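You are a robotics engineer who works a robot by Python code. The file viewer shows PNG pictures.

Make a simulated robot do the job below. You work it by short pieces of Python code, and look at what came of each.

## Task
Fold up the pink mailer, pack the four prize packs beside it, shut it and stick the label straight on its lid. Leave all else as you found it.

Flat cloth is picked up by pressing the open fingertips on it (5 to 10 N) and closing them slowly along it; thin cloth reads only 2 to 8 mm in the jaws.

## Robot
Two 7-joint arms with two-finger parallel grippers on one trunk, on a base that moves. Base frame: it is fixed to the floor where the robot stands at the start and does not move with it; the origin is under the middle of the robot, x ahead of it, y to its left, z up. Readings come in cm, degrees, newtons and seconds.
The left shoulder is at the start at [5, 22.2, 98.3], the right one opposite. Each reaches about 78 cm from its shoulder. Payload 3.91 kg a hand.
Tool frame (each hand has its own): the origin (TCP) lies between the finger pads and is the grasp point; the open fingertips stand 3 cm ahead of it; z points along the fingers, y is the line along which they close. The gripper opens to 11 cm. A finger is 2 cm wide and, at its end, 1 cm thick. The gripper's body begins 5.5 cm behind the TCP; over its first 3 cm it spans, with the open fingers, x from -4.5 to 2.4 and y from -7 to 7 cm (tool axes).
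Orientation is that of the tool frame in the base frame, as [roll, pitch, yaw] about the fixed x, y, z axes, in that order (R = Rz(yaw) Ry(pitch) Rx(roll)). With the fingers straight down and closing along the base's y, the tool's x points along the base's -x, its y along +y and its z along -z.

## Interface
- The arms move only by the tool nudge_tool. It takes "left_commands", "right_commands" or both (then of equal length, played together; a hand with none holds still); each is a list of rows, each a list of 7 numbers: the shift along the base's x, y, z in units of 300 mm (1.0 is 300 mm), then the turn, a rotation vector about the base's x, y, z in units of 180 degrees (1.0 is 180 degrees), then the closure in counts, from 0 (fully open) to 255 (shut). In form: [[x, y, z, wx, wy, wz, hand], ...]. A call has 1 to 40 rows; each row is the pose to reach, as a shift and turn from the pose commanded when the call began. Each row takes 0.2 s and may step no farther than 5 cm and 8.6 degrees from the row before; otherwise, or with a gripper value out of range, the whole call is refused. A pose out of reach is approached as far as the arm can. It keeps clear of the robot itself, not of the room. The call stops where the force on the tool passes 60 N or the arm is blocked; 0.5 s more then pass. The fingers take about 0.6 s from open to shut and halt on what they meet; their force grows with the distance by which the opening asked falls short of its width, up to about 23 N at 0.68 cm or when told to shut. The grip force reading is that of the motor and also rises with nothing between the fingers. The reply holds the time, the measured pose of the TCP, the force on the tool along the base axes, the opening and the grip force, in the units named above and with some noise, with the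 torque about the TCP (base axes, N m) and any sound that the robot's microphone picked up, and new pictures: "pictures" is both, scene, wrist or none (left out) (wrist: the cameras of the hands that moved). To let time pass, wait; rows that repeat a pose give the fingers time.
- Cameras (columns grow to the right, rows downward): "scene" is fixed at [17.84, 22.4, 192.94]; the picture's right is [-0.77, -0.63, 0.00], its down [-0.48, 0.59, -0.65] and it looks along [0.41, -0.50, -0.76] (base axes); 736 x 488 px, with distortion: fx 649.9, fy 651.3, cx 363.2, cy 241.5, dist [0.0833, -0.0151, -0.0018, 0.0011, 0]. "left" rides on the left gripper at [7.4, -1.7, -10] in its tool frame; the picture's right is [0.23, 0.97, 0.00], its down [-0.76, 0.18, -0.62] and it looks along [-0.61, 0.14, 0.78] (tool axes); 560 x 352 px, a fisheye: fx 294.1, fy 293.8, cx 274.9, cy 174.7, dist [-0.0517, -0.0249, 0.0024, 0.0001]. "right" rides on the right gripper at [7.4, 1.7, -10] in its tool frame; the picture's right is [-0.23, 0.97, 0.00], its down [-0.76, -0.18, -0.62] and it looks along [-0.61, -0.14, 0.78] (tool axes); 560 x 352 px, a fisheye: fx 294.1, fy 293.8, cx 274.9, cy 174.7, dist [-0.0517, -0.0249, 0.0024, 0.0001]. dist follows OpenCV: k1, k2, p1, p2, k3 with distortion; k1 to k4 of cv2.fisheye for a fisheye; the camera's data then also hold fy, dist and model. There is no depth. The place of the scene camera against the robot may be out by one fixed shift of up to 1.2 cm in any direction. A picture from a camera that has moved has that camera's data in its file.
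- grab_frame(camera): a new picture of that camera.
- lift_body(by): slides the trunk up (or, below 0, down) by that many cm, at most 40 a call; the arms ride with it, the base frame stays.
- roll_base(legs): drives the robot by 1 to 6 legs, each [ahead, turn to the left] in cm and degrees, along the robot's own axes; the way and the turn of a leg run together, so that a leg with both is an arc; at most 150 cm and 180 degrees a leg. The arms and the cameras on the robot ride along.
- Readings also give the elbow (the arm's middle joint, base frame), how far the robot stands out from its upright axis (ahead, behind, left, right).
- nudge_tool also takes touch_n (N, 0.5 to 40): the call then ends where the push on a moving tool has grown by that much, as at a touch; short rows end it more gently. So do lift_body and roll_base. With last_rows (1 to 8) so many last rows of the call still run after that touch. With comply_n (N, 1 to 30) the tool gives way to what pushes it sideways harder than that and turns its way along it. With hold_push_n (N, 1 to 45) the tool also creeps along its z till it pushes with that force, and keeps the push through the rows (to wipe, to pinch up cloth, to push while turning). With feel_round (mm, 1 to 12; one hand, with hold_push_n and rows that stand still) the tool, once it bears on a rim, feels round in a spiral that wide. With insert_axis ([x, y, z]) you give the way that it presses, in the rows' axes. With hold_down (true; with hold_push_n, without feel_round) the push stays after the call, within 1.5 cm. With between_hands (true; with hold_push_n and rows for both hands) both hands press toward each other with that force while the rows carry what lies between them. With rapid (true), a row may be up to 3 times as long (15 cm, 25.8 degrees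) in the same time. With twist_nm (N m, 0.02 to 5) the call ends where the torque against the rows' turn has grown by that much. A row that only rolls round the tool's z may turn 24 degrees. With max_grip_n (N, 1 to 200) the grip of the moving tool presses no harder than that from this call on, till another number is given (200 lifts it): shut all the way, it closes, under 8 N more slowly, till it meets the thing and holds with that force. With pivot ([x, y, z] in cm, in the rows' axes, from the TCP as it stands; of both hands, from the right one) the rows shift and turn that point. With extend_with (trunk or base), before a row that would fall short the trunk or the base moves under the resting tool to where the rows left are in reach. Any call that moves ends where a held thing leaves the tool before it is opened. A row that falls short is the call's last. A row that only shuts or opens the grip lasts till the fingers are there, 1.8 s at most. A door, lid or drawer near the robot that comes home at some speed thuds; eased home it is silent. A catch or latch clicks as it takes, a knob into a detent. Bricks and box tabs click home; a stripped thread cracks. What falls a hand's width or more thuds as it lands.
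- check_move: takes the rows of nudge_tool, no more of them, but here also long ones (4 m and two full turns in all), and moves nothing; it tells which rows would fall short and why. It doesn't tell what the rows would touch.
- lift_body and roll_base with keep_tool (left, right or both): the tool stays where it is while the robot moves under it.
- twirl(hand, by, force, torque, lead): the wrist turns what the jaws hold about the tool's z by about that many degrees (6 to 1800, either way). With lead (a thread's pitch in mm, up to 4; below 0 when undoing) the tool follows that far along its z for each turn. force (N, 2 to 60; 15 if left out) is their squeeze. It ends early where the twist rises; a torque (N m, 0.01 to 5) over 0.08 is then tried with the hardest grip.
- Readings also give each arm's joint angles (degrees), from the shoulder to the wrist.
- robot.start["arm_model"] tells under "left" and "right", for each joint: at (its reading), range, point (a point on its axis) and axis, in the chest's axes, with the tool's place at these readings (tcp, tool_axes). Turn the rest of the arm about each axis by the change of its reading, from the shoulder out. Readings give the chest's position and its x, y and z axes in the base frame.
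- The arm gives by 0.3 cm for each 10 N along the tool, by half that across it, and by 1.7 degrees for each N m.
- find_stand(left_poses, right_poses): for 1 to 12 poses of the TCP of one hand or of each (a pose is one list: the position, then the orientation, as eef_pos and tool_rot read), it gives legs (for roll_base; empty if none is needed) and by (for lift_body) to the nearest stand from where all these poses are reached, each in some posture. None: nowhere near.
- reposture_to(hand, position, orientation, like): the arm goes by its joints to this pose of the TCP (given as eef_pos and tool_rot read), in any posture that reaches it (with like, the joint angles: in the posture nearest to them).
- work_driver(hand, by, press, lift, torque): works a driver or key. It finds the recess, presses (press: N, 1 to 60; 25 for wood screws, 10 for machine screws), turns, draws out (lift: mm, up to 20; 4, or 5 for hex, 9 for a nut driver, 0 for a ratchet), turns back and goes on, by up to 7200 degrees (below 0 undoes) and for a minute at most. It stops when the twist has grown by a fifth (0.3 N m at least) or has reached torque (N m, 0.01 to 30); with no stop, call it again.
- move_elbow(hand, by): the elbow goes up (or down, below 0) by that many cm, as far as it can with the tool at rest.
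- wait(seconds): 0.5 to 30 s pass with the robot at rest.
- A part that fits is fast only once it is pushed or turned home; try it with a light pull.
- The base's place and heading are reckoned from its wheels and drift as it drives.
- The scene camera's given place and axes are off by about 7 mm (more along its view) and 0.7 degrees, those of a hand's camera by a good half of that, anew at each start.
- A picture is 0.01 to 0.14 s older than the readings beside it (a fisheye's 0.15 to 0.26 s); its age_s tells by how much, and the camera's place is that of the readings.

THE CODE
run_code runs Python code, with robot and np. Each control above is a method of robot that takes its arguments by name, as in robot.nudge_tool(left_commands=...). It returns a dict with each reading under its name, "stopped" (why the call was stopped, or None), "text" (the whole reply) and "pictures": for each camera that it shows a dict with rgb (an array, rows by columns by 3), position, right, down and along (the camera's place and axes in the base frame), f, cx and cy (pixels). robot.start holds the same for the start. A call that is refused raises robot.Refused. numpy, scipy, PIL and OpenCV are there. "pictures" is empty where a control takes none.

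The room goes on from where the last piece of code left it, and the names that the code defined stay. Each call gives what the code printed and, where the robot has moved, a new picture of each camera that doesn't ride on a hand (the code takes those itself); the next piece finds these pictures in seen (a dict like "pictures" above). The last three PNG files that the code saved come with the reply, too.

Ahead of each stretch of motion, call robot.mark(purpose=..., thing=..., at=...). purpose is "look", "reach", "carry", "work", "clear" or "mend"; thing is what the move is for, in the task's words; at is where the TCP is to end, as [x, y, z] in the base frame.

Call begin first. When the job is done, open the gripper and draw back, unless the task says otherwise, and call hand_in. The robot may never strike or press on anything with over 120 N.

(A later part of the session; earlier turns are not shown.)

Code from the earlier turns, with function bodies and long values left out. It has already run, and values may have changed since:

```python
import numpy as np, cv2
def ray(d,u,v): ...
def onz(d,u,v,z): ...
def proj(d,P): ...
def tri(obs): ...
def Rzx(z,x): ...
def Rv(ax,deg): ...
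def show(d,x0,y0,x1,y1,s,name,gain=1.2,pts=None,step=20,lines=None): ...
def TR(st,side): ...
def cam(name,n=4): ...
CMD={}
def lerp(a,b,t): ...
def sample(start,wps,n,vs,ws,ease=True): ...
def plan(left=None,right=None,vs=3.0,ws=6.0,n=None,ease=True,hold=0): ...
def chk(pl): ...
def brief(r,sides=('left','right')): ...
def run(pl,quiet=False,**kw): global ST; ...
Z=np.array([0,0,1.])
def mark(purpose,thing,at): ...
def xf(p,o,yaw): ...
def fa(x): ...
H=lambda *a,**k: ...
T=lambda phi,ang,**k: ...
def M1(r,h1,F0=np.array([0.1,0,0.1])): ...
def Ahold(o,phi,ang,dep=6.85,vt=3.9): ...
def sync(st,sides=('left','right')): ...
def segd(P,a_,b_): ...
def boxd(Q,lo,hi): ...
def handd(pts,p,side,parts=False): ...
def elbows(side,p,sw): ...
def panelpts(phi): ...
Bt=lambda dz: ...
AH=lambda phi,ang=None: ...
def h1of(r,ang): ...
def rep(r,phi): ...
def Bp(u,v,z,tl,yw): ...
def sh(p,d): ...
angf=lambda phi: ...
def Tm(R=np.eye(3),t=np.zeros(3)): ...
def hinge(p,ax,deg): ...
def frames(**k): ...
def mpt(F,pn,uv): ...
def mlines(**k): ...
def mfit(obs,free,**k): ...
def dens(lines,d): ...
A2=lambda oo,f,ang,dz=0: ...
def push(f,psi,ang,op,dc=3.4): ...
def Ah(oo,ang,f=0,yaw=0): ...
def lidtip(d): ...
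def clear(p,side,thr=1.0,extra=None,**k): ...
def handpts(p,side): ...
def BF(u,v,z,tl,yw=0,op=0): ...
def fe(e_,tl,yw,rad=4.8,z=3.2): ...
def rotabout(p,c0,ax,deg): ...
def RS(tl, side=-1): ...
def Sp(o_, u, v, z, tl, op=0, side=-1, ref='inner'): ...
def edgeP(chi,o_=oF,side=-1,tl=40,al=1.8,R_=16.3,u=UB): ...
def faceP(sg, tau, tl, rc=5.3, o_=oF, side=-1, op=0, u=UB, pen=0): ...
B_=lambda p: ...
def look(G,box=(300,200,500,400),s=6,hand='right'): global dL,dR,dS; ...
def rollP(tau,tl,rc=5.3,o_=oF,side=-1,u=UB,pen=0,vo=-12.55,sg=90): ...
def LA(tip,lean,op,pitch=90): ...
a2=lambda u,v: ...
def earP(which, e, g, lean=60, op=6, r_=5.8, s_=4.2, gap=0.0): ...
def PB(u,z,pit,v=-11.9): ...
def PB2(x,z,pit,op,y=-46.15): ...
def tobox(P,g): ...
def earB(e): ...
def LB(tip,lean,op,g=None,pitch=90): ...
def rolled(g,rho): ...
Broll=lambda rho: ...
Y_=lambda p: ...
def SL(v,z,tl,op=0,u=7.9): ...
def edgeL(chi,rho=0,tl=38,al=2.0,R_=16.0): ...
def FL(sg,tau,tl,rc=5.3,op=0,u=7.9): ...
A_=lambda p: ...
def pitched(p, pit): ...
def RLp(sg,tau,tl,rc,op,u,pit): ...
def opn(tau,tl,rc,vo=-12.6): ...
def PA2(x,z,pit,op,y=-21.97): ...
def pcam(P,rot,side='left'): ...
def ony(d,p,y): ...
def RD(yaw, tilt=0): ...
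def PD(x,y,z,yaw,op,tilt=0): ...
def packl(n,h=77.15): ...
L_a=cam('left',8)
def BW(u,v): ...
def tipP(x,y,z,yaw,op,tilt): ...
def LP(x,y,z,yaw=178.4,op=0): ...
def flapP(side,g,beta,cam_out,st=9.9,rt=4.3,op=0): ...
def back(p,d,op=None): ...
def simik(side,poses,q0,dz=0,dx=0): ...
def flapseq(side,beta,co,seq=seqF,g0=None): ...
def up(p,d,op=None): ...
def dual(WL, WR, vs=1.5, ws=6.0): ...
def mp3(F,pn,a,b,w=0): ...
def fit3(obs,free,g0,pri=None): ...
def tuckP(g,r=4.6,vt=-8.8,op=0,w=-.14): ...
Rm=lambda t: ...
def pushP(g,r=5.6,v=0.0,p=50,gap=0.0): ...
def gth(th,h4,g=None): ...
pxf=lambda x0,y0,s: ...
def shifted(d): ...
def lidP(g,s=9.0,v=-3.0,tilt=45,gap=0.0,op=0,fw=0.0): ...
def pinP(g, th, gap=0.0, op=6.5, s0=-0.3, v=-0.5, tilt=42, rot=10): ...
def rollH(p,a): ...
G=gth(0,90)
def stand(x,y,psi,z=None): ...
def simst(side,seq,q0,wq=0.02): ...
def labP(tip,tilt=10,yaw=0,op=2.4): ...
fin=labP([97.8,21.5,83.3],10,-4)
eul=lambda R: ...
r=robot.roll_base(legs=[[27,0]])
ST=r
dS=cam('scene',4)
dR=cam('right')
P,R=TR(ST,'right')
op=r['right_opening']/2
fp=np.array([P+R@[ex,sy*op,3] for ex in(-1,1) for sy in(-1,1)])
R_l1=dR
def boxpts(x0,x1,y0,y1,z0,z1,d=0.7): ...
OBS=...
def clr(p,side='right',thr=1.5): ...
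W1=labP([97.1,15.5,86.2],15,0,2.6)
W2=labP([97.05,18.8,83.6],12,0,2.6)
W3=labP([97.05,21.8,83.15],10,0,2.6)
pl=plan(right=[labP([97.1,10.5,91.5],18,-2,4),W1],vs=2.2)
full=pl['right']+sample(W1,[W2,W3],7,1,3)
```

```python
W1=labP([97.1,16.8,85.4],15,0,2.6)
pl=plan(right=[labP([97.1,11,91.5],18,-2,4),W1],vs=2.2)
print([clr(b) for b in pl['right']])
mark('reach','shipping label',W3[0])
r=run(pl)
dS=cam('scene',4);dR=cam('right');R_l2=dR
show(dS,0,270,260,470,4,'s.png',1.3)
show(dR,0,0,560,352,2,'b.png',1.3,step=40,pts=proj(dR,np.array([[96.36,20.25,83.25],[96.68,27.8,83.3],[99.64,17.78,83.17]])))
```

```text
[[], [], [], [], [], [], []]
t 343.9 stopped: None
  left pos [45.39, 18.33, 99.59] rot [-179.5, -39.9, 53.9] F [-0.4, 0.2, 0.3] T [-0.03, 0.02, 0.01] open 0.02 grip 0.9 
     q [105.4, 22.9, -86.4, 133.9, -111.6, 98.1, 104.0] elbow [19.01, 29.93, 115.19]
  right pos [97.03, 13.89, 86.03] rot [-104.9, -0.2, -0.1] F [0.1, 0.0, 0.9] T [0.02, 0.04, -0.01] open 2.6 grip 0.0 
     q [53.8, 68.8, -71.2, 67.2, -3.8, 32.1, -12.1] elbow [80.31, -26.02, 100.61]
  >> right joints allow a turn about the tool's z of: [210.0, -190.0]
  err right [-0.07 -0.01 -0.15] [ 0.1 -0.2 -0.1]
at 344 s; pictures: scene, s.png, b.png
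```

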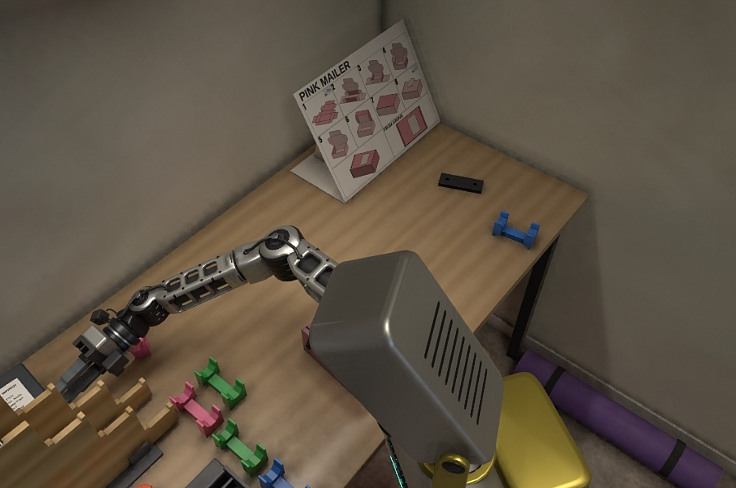

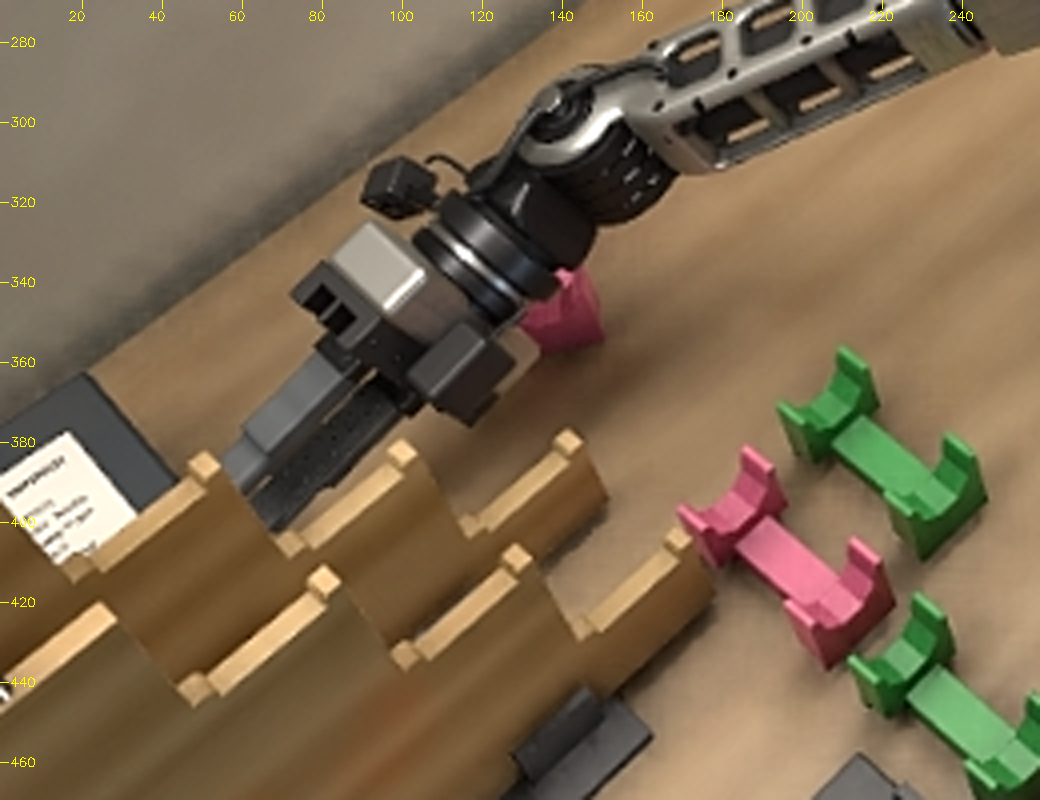

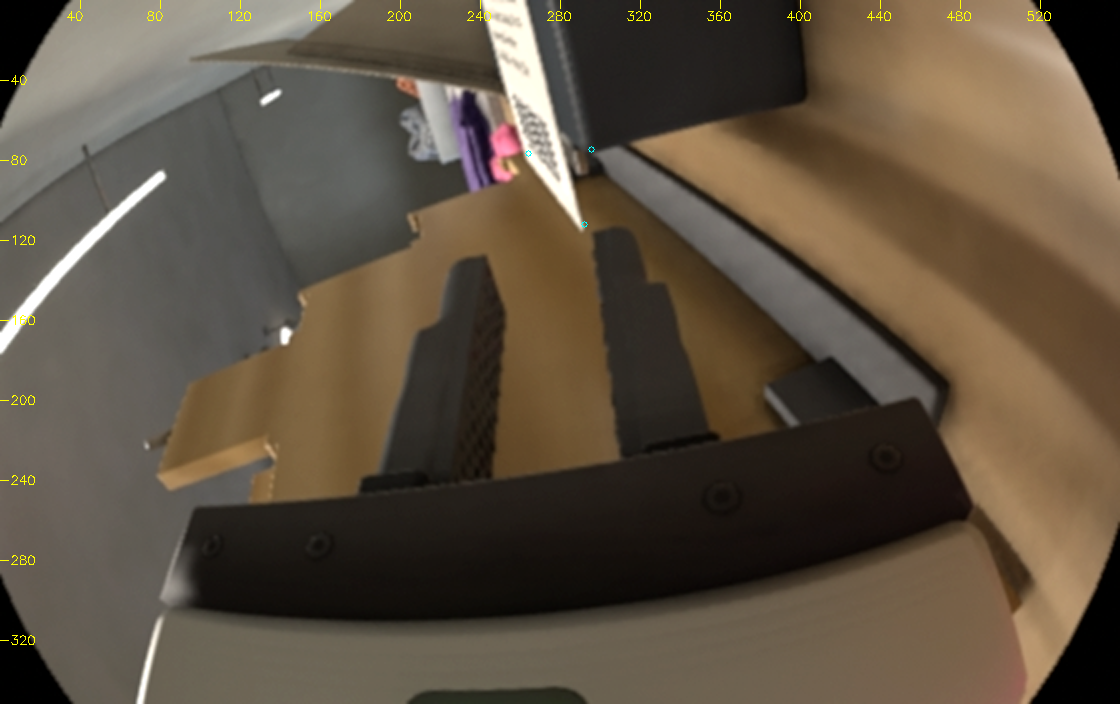

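```python
show(dR,235,0,335,130,8,'b.png',1.5,step=10)
print('near right',tri([(R_l1,346,56.5),(R_l2,291,115.5)]))
print('near left',tri([(R_l1,313,49.5),(R_l2,262.5,77)]))
print('block corner',tri([(R_l1,353,27.5),(R_l2,296,75)]),'bottom',tri([(R_l1,402.5,19),(R_l2,402,49.5)]))
print('lip',tri([(R_l1,349,35),(R_l2,292,87)]))
```

```text
near right (array([96.42, 19.76, 83.5 ]), [0.05, 0.05])
near left (array([96.61, 27.96, 83.39]), [0.0, 0.0])
block corner (array([99.61, 17.78, 83.16]), [0.03, 0.03]) bottom (array([99.71, 17.62, 76.45]), [0.05, 0.05])
lip (array([98.81, 18.41, 83.39]), [0.08, 0.08])
at 344 s; pictures: b.png
```

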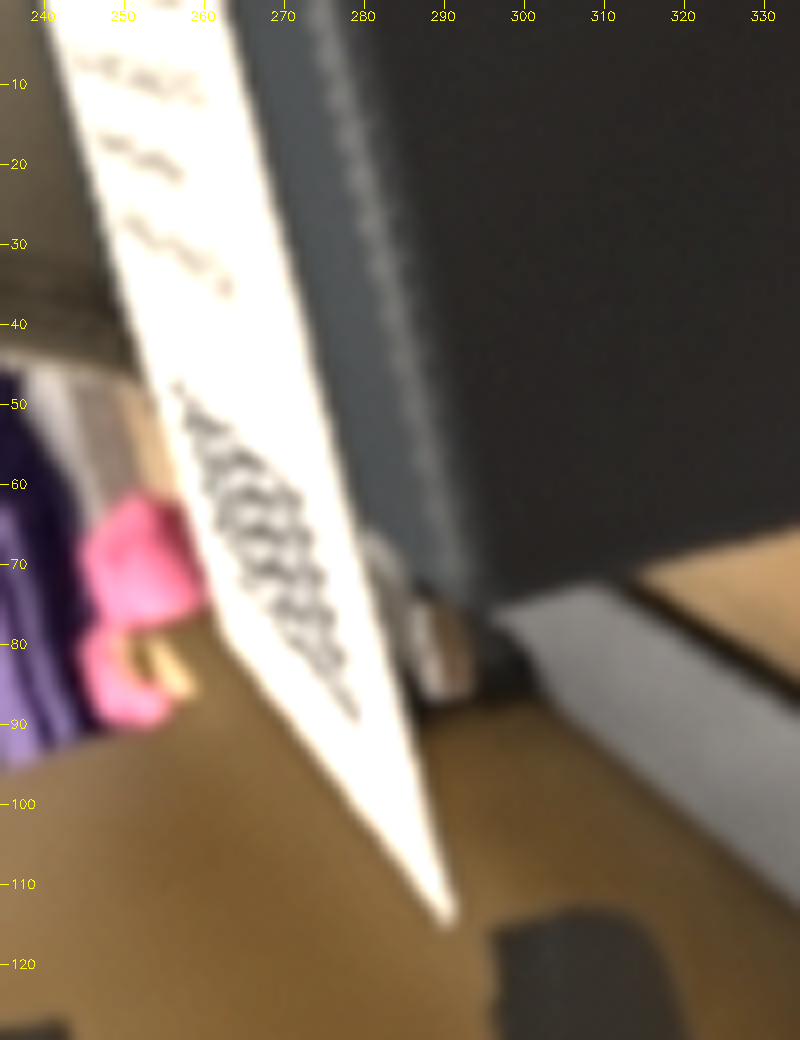

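```python
W2=labP([97.15,19.3,83.95],13,0,2.6);W3=labP([97.15,21.55,83.5],10,0,2.6)
pl=plan(right=[W2,W3],vs=1.0,ws=2.5)
print([clr(b,thr=1.0) for b in pl['right']])
mark('reach','shipping label',W3[0])
r=run(pl,quiet=True);print(r['stopped'],r['right_wrist_force'],r['right_eef_pos'])
R_l3=cam('right');show(R_l3,200,0,360,200,5,'a.png',1.3,step=10)
if not r['stopped'] and np.linalg.norm(r['right_wrist_force'])<3:
    Wg=(W3[0]+[0,0,.25],W3[1],0)
    r=run({'right':[Wg,Wg,Wg]},max_grip_n=20)
dS=cam('scene',4);dR=cam('right')
show(dS,0,300,200,470,5,'s.png',1.3)
show(dR,200,0,360,200,5,'b.png',1.3,step=10)
```

```text
[[], [], ['f1-block:0.7'], ['f1-block:0.6'], ['body-rack:0.7', 'f1-block:0.6'], ['body-rack:0.7', 'f1-block:0.5']]
None [-0.4, 0.7, -0.1] [97.16, 18.45, 84.1]
t 346.5 stopped: None
  left pos [45.38, 18.32, 99.6] rot [-179.5, -39.9, 53.9] F [0.2, -0.4, 0.0] T [0.0, -0.03, -0.01] open 0.02 grip 0.9 
     q [105.4, 22.9, -86.4, 133.9, -111.6, 98.1, 104.0] elbow [19.01, 29.93, 115.19]
  right pos [97.18, 18.44, 84.36] rot [-99.9, 0.0, 0.1] F [-0.7, -0.5, 0.2] T [0.0, 0.0, -0.06] open 0.01 grip 13.9 
     q [52.3, 57.4, -66.8, 54.7, -1.5, 35.7, -18.2] elbow [79.84, -21.18, 97.26]
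  >> right joints allow a turn about the tool's z of: [210.0, -170.0]
  err right [ 0.03 -0.16  0.09] [0.1 0.  0.1]
at 347 s; pictures: scene, a.png, s.png, b.png
```

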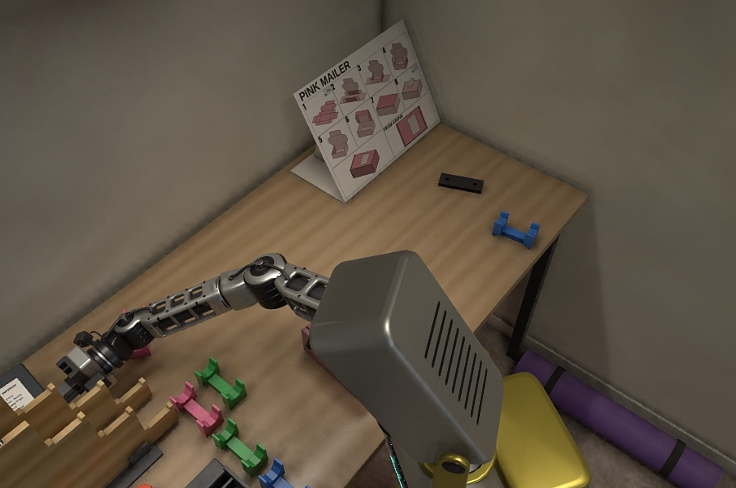

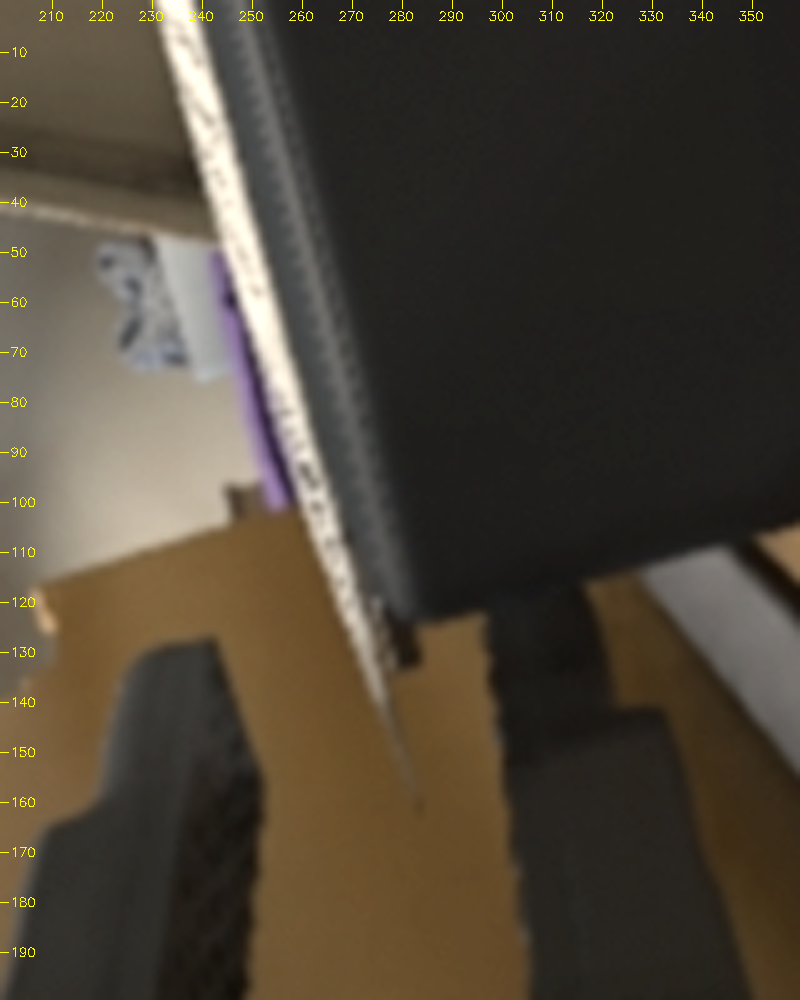

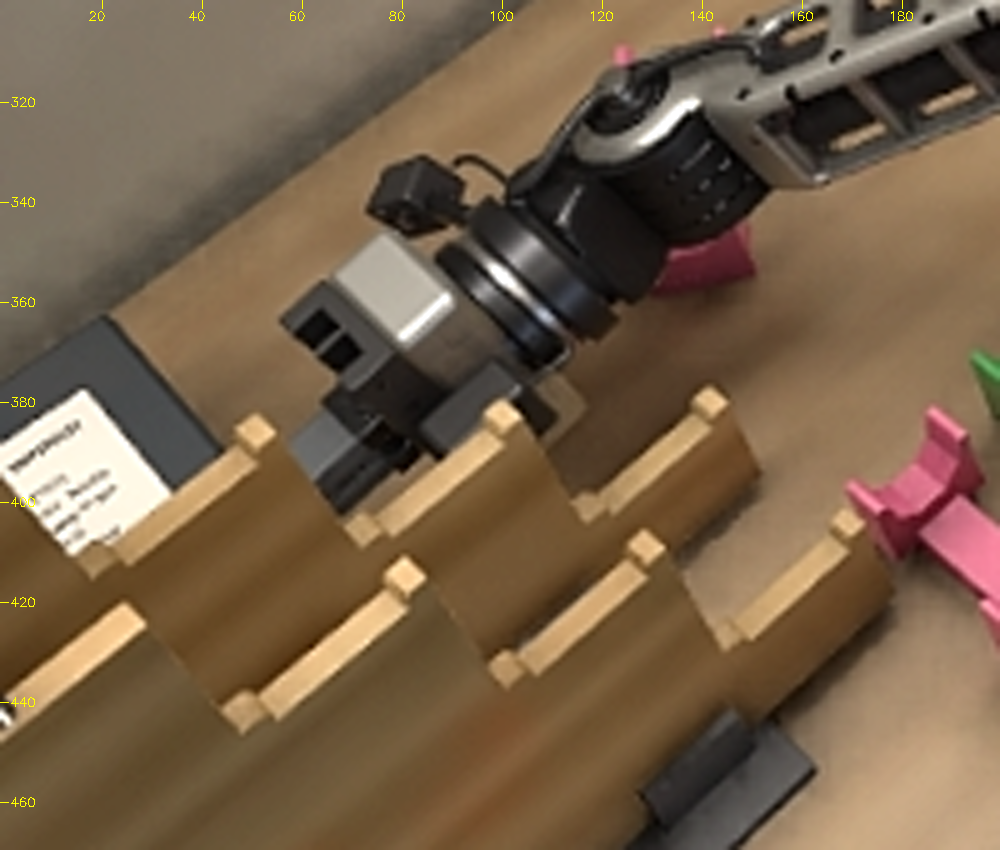

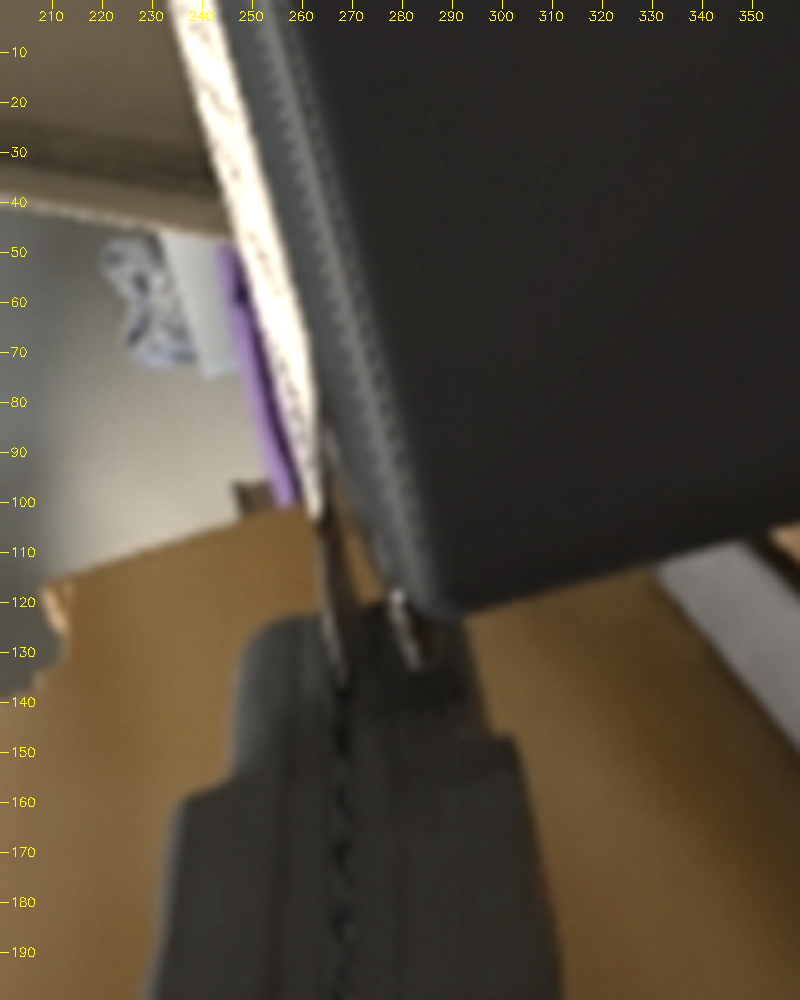

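```python
def rollz(p,a): return (p[0],p[1]@Rv(Z,a),p[2])
print((rollz(Wg,20)[1][:,0]).round(2))
Pe1=rollz((Wg[0]+[0.7,0,2.2],Wg[1],0),10);Pe2=rollz((Wg[0]+[1.9,0,4.8],Wg[1],0),20)
pl=plan(right=[Pe1,Pe2],vs=0.6,ws=3)
print([clr(b,thr=1.0) for b in pl['right']][1::2])
mark('work','shipping label',Pe2[0])
r=run(pl,touch_n=5)
dS=cam('scene',4);dR=cam('right')
show(dS,0,290,200,470,5,'s.png',1.3)
show(dR,0,0,560,352,2,'b.png',1.3,step=40)
```

```text
[ 0.94 -0.06 -0.34]
[['body-rack:0.8', 'f1-block:0.4'], [], [], []]
t 349.2 stopped: None
  left pos [45.39, 18.34, 99.59] rot [-179.5, -39.9, 53.9] F [-0.1, -0.8, 0.4] T [0.02, 0.0, 0.01] open 0.02 grip 0.6 
     q [105.4, 22.9, -86.4, 133.9, -111.6, 98.1, 104.0] elbow [19.01, 29.93, 115.19]
  right pos [98.93, 18.57, 89.11] rot [-101.1, 19.7, -3.8] F [-0.8, 1.5, 0.5] T [-0.02, 0.0, 0.0] open 0.01 grip 13.7 
     q [62.3, 60.2, -74.7, 55.0, -2.8, 36.3, 8.5] elbow [80.66, -21.11, 100.08]
  >> right joints allow a turn about the tool's z of: [180.0, -200.0]
  err right [-0.12 -0.03  0.04] [-0.4  0.  -0. ]
at 349 s; pictures: scene, s.png, b.png
```

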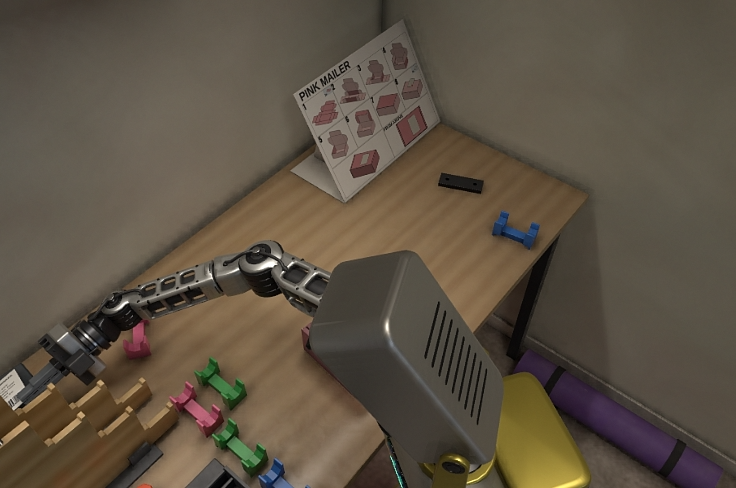

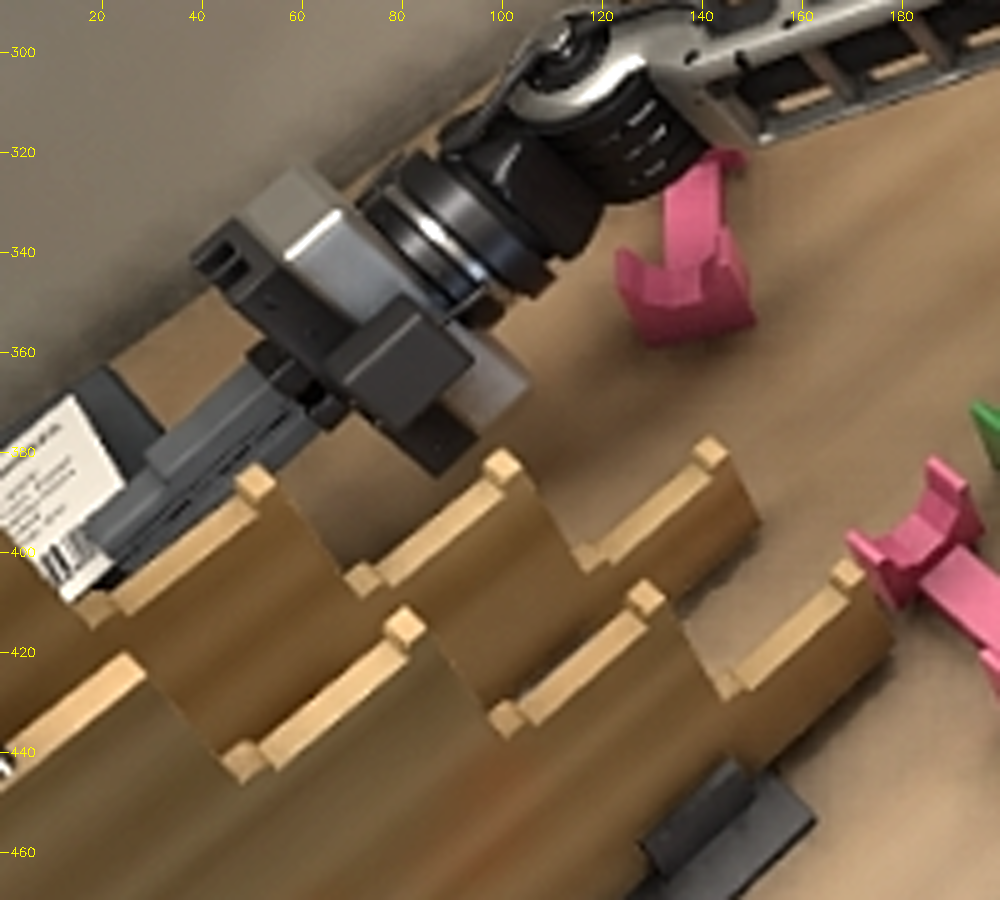

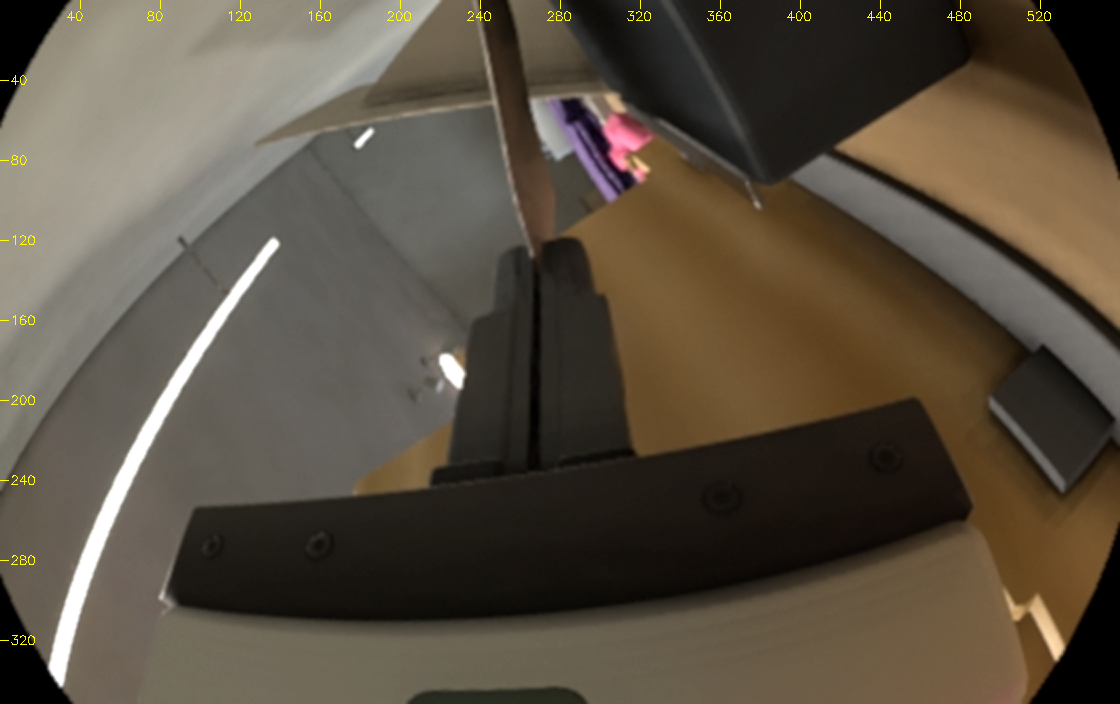

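```python
Wo1=rollz(labP([99.3,19.5,93.0],12,0,0),15);Wo2=rollz(labP([97.5,7,97],15,-4,0),0)
pl=plan(right=[Wo1,Wo2],vs=2.0,ws=4)
print([clr(b,thr=1.5) for b in pl['right']])
mark('carry','shipping label',Wo2[0])
r=run(pl)
dS=cam('scene',6);dR=cam('right');S_lab=dS;R_lab=dR;ST_lab=ST
show(dS,0,250,160,390,7,'s.png',1.1,step=10)
show(dR,0,0,560,352,2,'b.png',1.3,step=40)
```

```text
[[], [], [], [], [], [], [], [], [], []]
t 351.5 stopped: None
  left pos [45.38, 18.34, 99.59] rot [-179.5, -39.9, 53.9] F [0.3, -0.2, 0.0] T [0.04, 0.03, 0.01] open 0.02 grip 0.7 
     q [105.4, 22.9, -86.4, 133.9, -111.6, 98.1, 104.0] elbow [19.01, 29.93, 115.19]
  right pos [97.14, 4.08, 97.85] rot [-105.0, 0.0, -4.0] F [-0.2, -0.7, 0.1] T [0.02, -0.01, 0.0] open 0.01 grip 13.8 
     q [65.8, 93.2, -75.8, 87.7, -10.8, 31.8, 5.3] elbow [77.55, -36.1, 107.64]
  >> right joints allow a turn about the tool's z of: [170.0, -180.0]
  err right [-0.16 -0.03  0.07] [-0.  0.  0.]
at 352 s; pictures: scene, s.png, b.png
```

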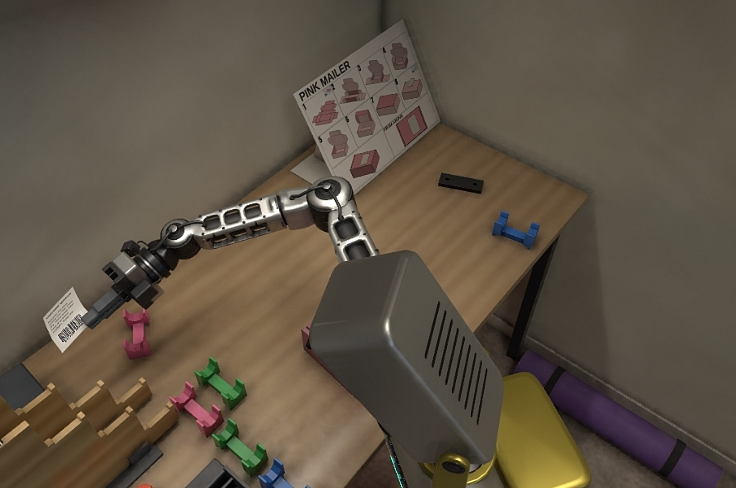

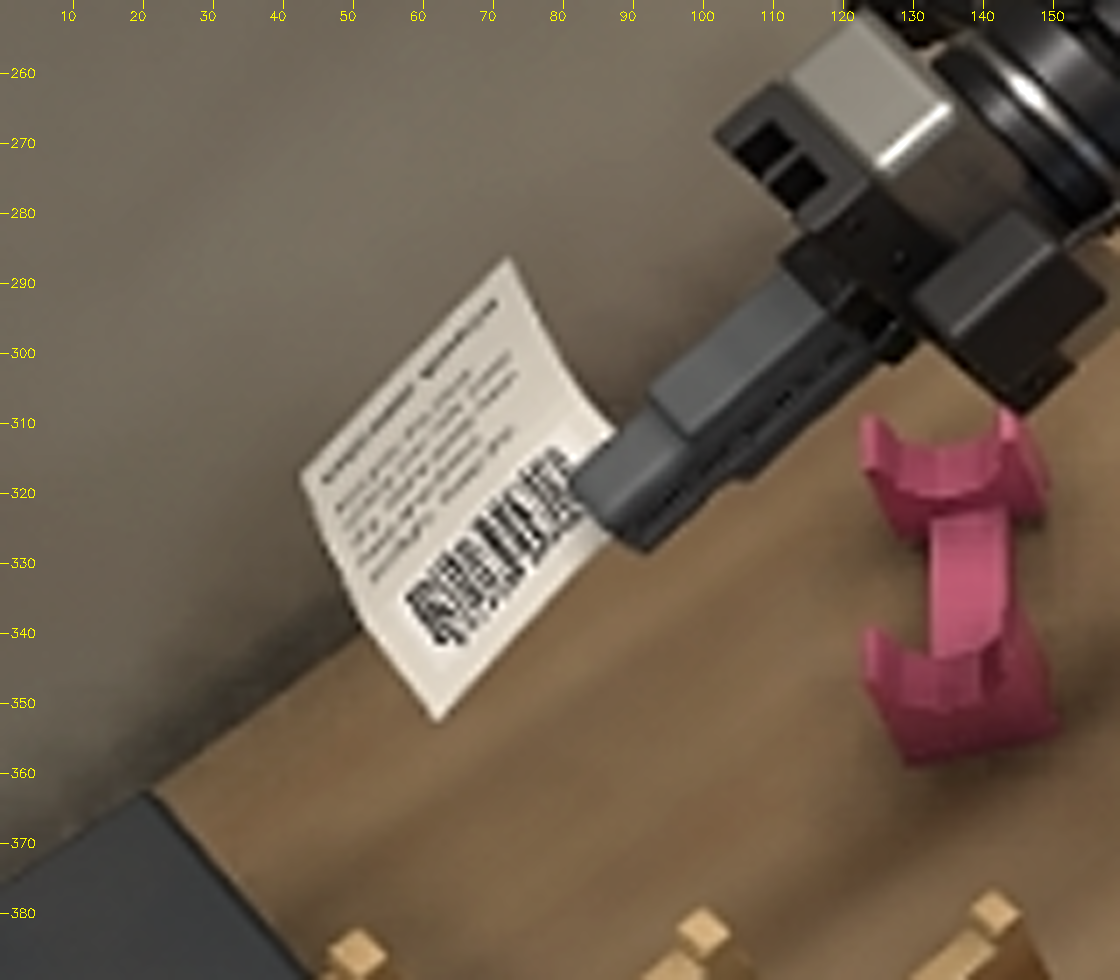

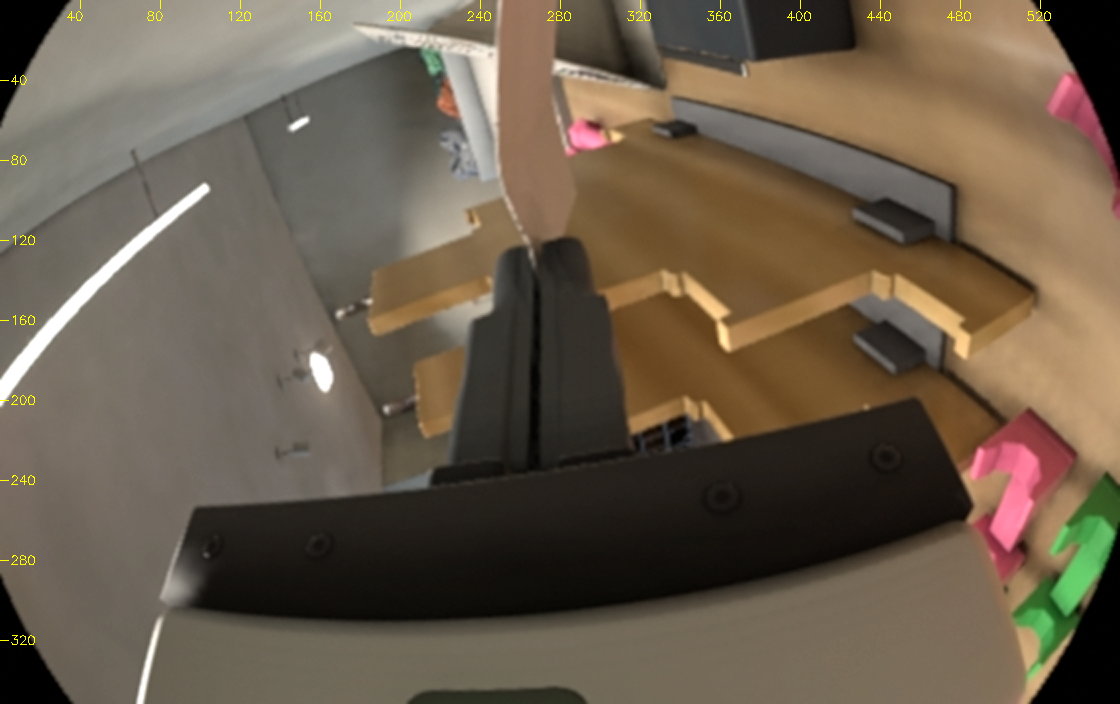

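```python
mark('carry','shipping label',[62.5,-41,88])
r=robot.roll_base(legs=[[-22,-30]]);ST=r;sync(r);brief(r);print(r['robot x, y, heading'],r['chest position'])
dS=cam('scene',6);dR=cam('right');dL=cam('left')
P,R=TR(ST,'right')
fp=np.array([P+R@[ex,sy,3] for ex in(-1,1) for sy in(-.9,)])
show(dS,250,150,470,410,4,'s.png',1.2,pts=proj(dS,fp))
show(dL,0,0,560,352,2,'a.png',1.3,step=40)
show(dS,370,70,450,160,12,'c.png',1.5,step=10)
```

```text
t 353.6 stopped: None
  left pos [43.64, -8.89, 99.47] rot [-179.5, -39.9, 24.5] F [0.6, 0.8, 0.0] T [-0.01, 0.0, -0.02] open 0.02 grip 0.8 
     q [105.3, 22.8, -86.4, 133.9, -111.7, 98.1, 104.1] elbow [26.35, 14.08, 114.92]
  right pos [81.86, -46.65, 97.86] rot [-104.9, 0.0, -33.4] F [0.3, -0.5, 1.0] T [0.03, -0.03, -0.02] open 0.01 grip 13.6 
     q [65.8, 93.0, -75.8, 87.5, -10.6, 31.9, 5.2] elbow [45.22, -71.68, 107.69]
[14.2, -29.35, 29.9] [14.44, -29.6, 107.34]
at 354 s; pictures: scene, s.png, a.png, c.png
```

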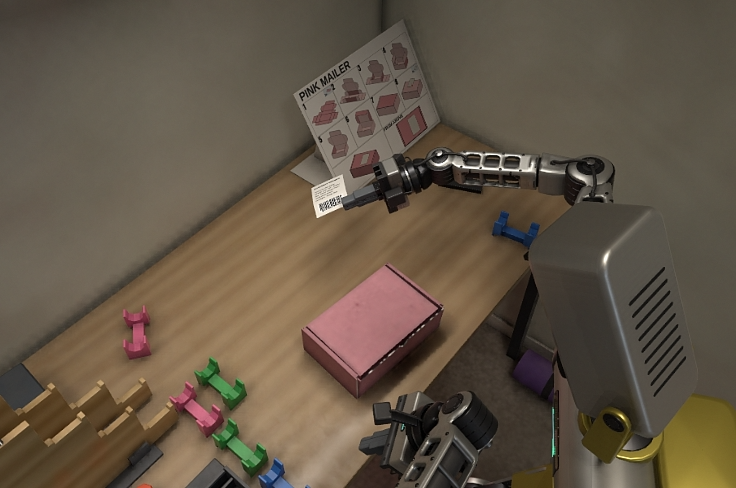

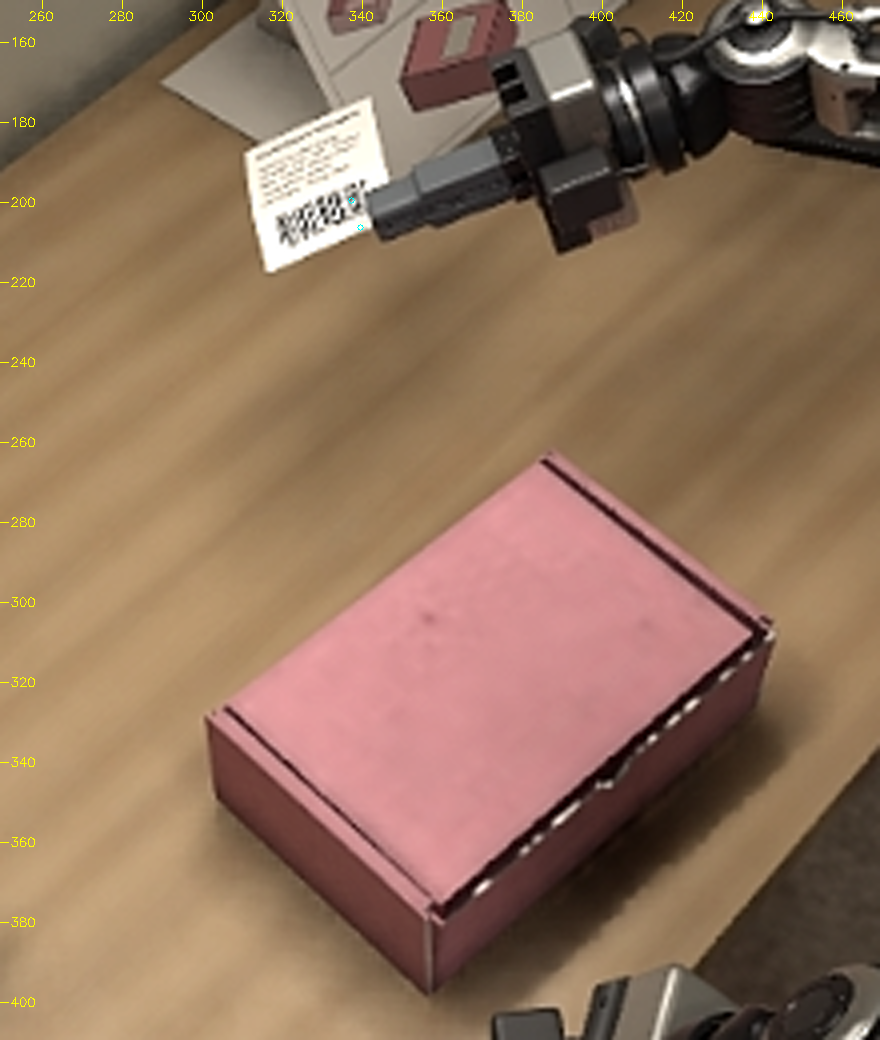

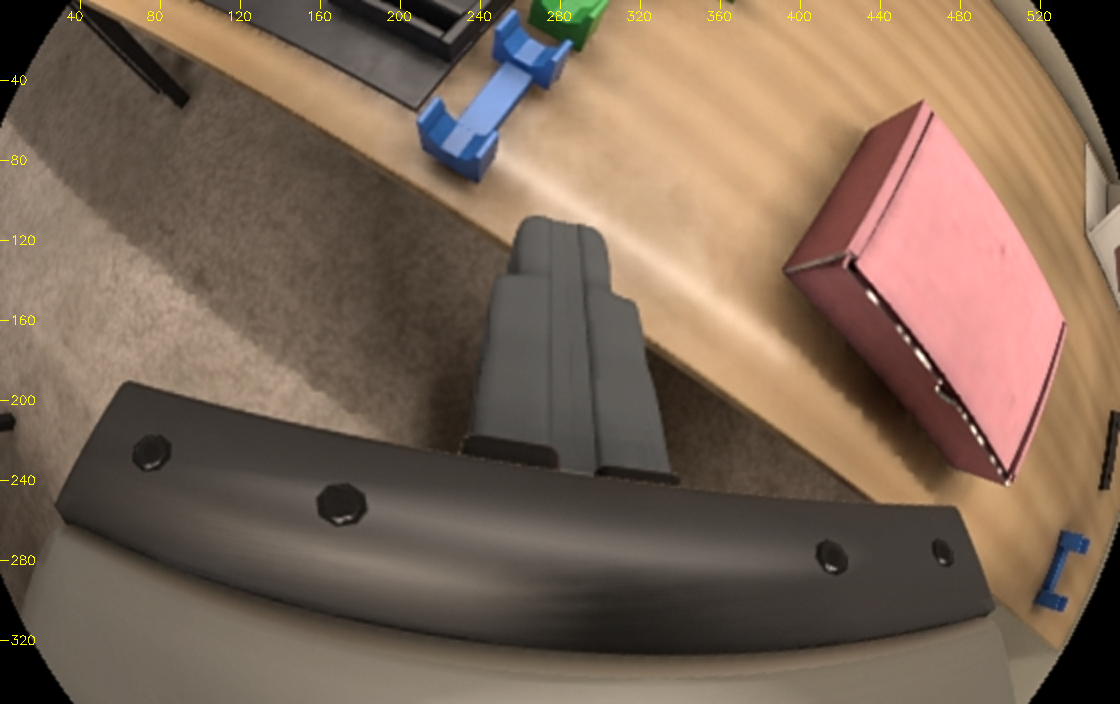

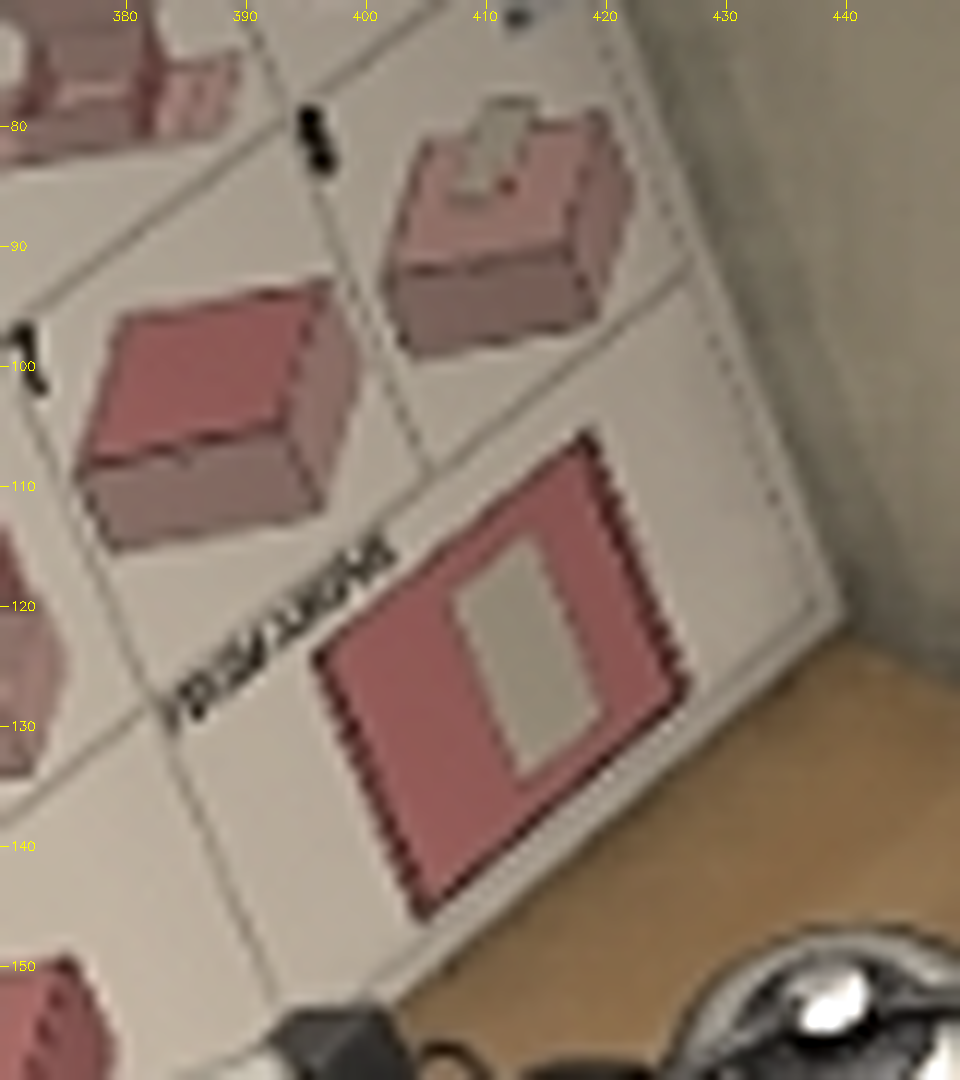

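```python
src=np.float32([[312,652],[587,428],[692,690],[423,922]]);dst=np.float32([[12.55,16.3],[-12.55,16.3],[-12.55,-.3],[12.55,-.3]])
Hm=cv2.getPerspectiveTransform(src,dst);q=cv2.perspectiveTransform(np.float32([[[452,592],[530,532],[598,714],[522,778]]]),Hm)[0];print('card label v,u',q.round(1).tolist(),q.mean(0).round(2))
obs=[(dL,'base',(16.1,12.55,7.85),a2(922,100)),(dL,'base',(0.1,12.55,7.85),a2(846,256)),(dL,'base',(0.1,12.55,-.25),a2(784,270)),(dL,'base',(16.1,12.55,-.25),a2(868,130)),(dL,'front',(-7.6,-12.1,-.14),a2(1007,483)),(dL,'base',(16.1,-12.55,7.85),a2(1066,322))]
gH=fit3(obs,['x','y','yaw'],G)
p4=pxf(250,150,4)
obs=[(dS,'base',(16.1,12.55,7.85),p4(206,717)),(dS,'base',(16.1,12.55,-.25),p4(217,797)),(dS,'base',(0.1,12.55,7.85),p4(427,915)),(dS,'base',(0.1,12.55,-.25),p4(430,997)),(dS,'base',(16.1,-12.55,7.85),p4(551,450)),(dS,'base',(0.1,-12.55,7.85),p4(772,617))]
gS=fit3(obs,['x','y','yaw'],G)
# label in the tool frame, from the pictures above the dispenser
P,R=TR(ST_lab,'right');p7=pxf(0,250,7)
tipS=onz(S_lab,*p7(572,487),(P+R@[1,-.9,3])[2]);off=(P+R@[1,-.9,3])-tipS;print('scene offset there',off.round(2))
Sl=dict(S_lab);Sl['position']=S_lab['position']+off
def onplane(d,u,v,P0,n): o,r_=ray(d,u,v);return o+r_*((P0-o)@n)/(r_@n)
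for nm,px in(('near left',p7(437,722)),('hinge left',p7(357,622)),('hinge right',p7(565,372)),('far right',p7(510,257)),('far left',p7(300,475))):
    print(nm,(R.T@(onplane(Sl,*px,P,R[:,1])-P)).round(2))
print('near left',(R.T@(tri([(Sl,*p7(437,722)),(R_lab,288,97)])[0]-P)).round(2),(R.T@(onplane(R_lab,288,97,P,R[:,1])-P)).round(2),'hinge right',(R.T@(onplane(R_lab,250,90,P,R[:,1])-P)).round(2))
```

```text
card label v,u [[1.5, 13.800000190734863], [-5.599999904632568, 13.600000381469727], [-5.199999809265137, 2.4000000953674316], [1.899999976158142, 2.4000000953674316]] [-1.84  8.04]
{'x': 58.04, 'y': -33.76, 'yaw': -3.46} res cm [0.22, -0.31, 0.06, -0.14, -0.32, 0.17, -0.21, -0.09, 0.4, 0.22, 0.45, 0.12, -0.0, -0.0, 0.0]
{'x': 58.0, 'y': -34.02, 'yaw': -4.72} res cm [-0.05, -0.14, -0.04, 0.21, -0.04, 0.13, -0.11, 0.17, 0.1, -0.33, 0.15, -0.14, -0.0, -0.0, -0.0]
scene offset there [-0.08  0.4   0.  ]
near left [-0.96 -0.    8.94]
hinge left [3.1  0.   8.88]
hinge right [4.76 0.   1.44]
far right [8.92 0.   0.56]
far left [7.98 0.   7.71]
near left [-0.44  0.79  9.05] [-8.38 -0.   27.22] hinge right [ 4.04 -0.   -0.1 ]
at 354 s; pictures: none, as the robot has not moved
```

```python
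G.update(x=gH['x'],y=gH['y'],yaw=-3.6);G=gth(-1,92)
def BP(u,v,z): return np.r_[(np.array([G['x'],G['y'],0])+Rv(Z,G['yaw'])@np.array([u,v,0]))[:2],z]
def dnP(tip,yaw,pitch,op=0):
    p=np.radians(pitch);Q=Rv(Z,yaw);z=Q@np.array([np.cos(p),0,-np.sin(p)]);x=Q@np.array([np.sin(p),0,np.cos(p)])
    return (np.array(tip,float)-3*z,Rzx(z,x),op)
ZL=84.25
Rh=rollz(labP(BP(3.2,-4.15,ZL+6.3),2,G['yaw']+1.9,0),5)
Rf=up(Rh,-3.5)
Lh=dnP(BP(8.5,4.5,ZL+8.5),-42,50);Lf=dnP(BP(11.3,-.8,ZL+.6),-42,50)
def hh(pl_,pr_): return round(float(min(handd(handpts(pr_,'right'),pl_,'left'),handd(handpts(pl_,'left'),pr_,'right'))),1)
R0=CMD['right'];m_=lerp(R0,Rh,.6)
pl=plan(right=[(m_[0]+[0,-1,1.0],m_[1],0),Rh],left=[Lh],vs=2.6,ws=5)
oR=simst('right',[(b,ST) for b in pl['right']+[Rf]],ST['right_joint angles']);oL=simst('left',[(b,ST) for b in pl['left']+[Lf]],ST['left_joint angles'])
for a,b,(q,e,_,el),(q2,e2,_,el2) in list(zip(pl['left']+[Lf],pl['right']+[Rf],oL,oR))[::-2][::-1]:
    print('L',a[0].round(0),q.round(0),round(e,1),clear(a,'left',1.5,**G),'R',b[0].round(0),q2.round(0),round(e2,1),el2.round(0),clear(b,'right',1.5,**G))
rr=chk({'left':pl['left']+[Lh,Lf],'right':pl['right']+[Rf,Rf]})
```

```text
L [ 45. -10.  99.] [ 107.   22.  -89.  132. -112.   94.  102.] 0.0 [] R [ 81. -46.  98.] [ 66.  94. -77.  89.  -7.  33.   2.] 0.0 [ 45. -72. 108.] []
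L [ 47. -12.  99.] [ 107.   19.  -90.  128. -114.   88.   95.] 0.0 [] R [ 78. -46.  97.] [ 66.  97. -80.  93.  -0.  35.  -5.] 0.0 [ 44. -73. 108.] []
L [ 50. -15.  98.] [ 104.   15.  -91.  122. -116.   80.   85.] 0.0 [] R [ 75. -45.  96.] [ 67.  99. -85.  97.   7.  39. -13.] 0.0 [ 43. -73. 109.] []
L [ 55. -19.  97.] [ 102.   10.  -91.  112. -116.   70.   70.] 0.0 [] R [ 71. -45.  95.] [ 67. 102. -90. 101.  12.  45. -20.] 0.0 [ 41. -74. 109.] []
L [ 59. -22.  96.] [  99.    5.  -91.   99. -112.   61.   52.] 0.0 [] R [ 67. -43.  94.] [ 67. 102. -94. 105.  15.  49. -27.] 0.0 [ 41. -74. 109.] []
L [ 62. -25.  96.] [  96.   -2.  -90.   87. -105.   55.   34.] 0.0 [] R [ 64. -42.  92.] [ 66. 102. -98. 107.  17.  52. -33.] 0.0 [ 41. -74. 109.] []
L [ 64. -28.  95.] [ 93.  -7. -89.  76. -99.  53.  18.] 0.0 [] R [ 62. -41.  91.] [  65.  101. -101.  109.   18.   54.  -37.] 0.0 [ 41. -74. 109.] ['body-outR:1.2']
L [ 68. -34.  87.] [  80.  -20.  -90.   58. -105.   46.    8.] 0.9 ['f1-lid:0.2', 'f-1-lid:0.3'] R [ 61. -41.  87.] [  63.   96. -106.  105.   21.   57.  -46.] 0.0 [ 43. -73. 107.] ['body-front:0.8', 'body-lid:1.3', 'body-eFR:0.6', 'body-outR:0.4', 'body-inR:0.9', 'body-dR:1.3']
every row is in reach
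at 354 s; pictures: scene
```

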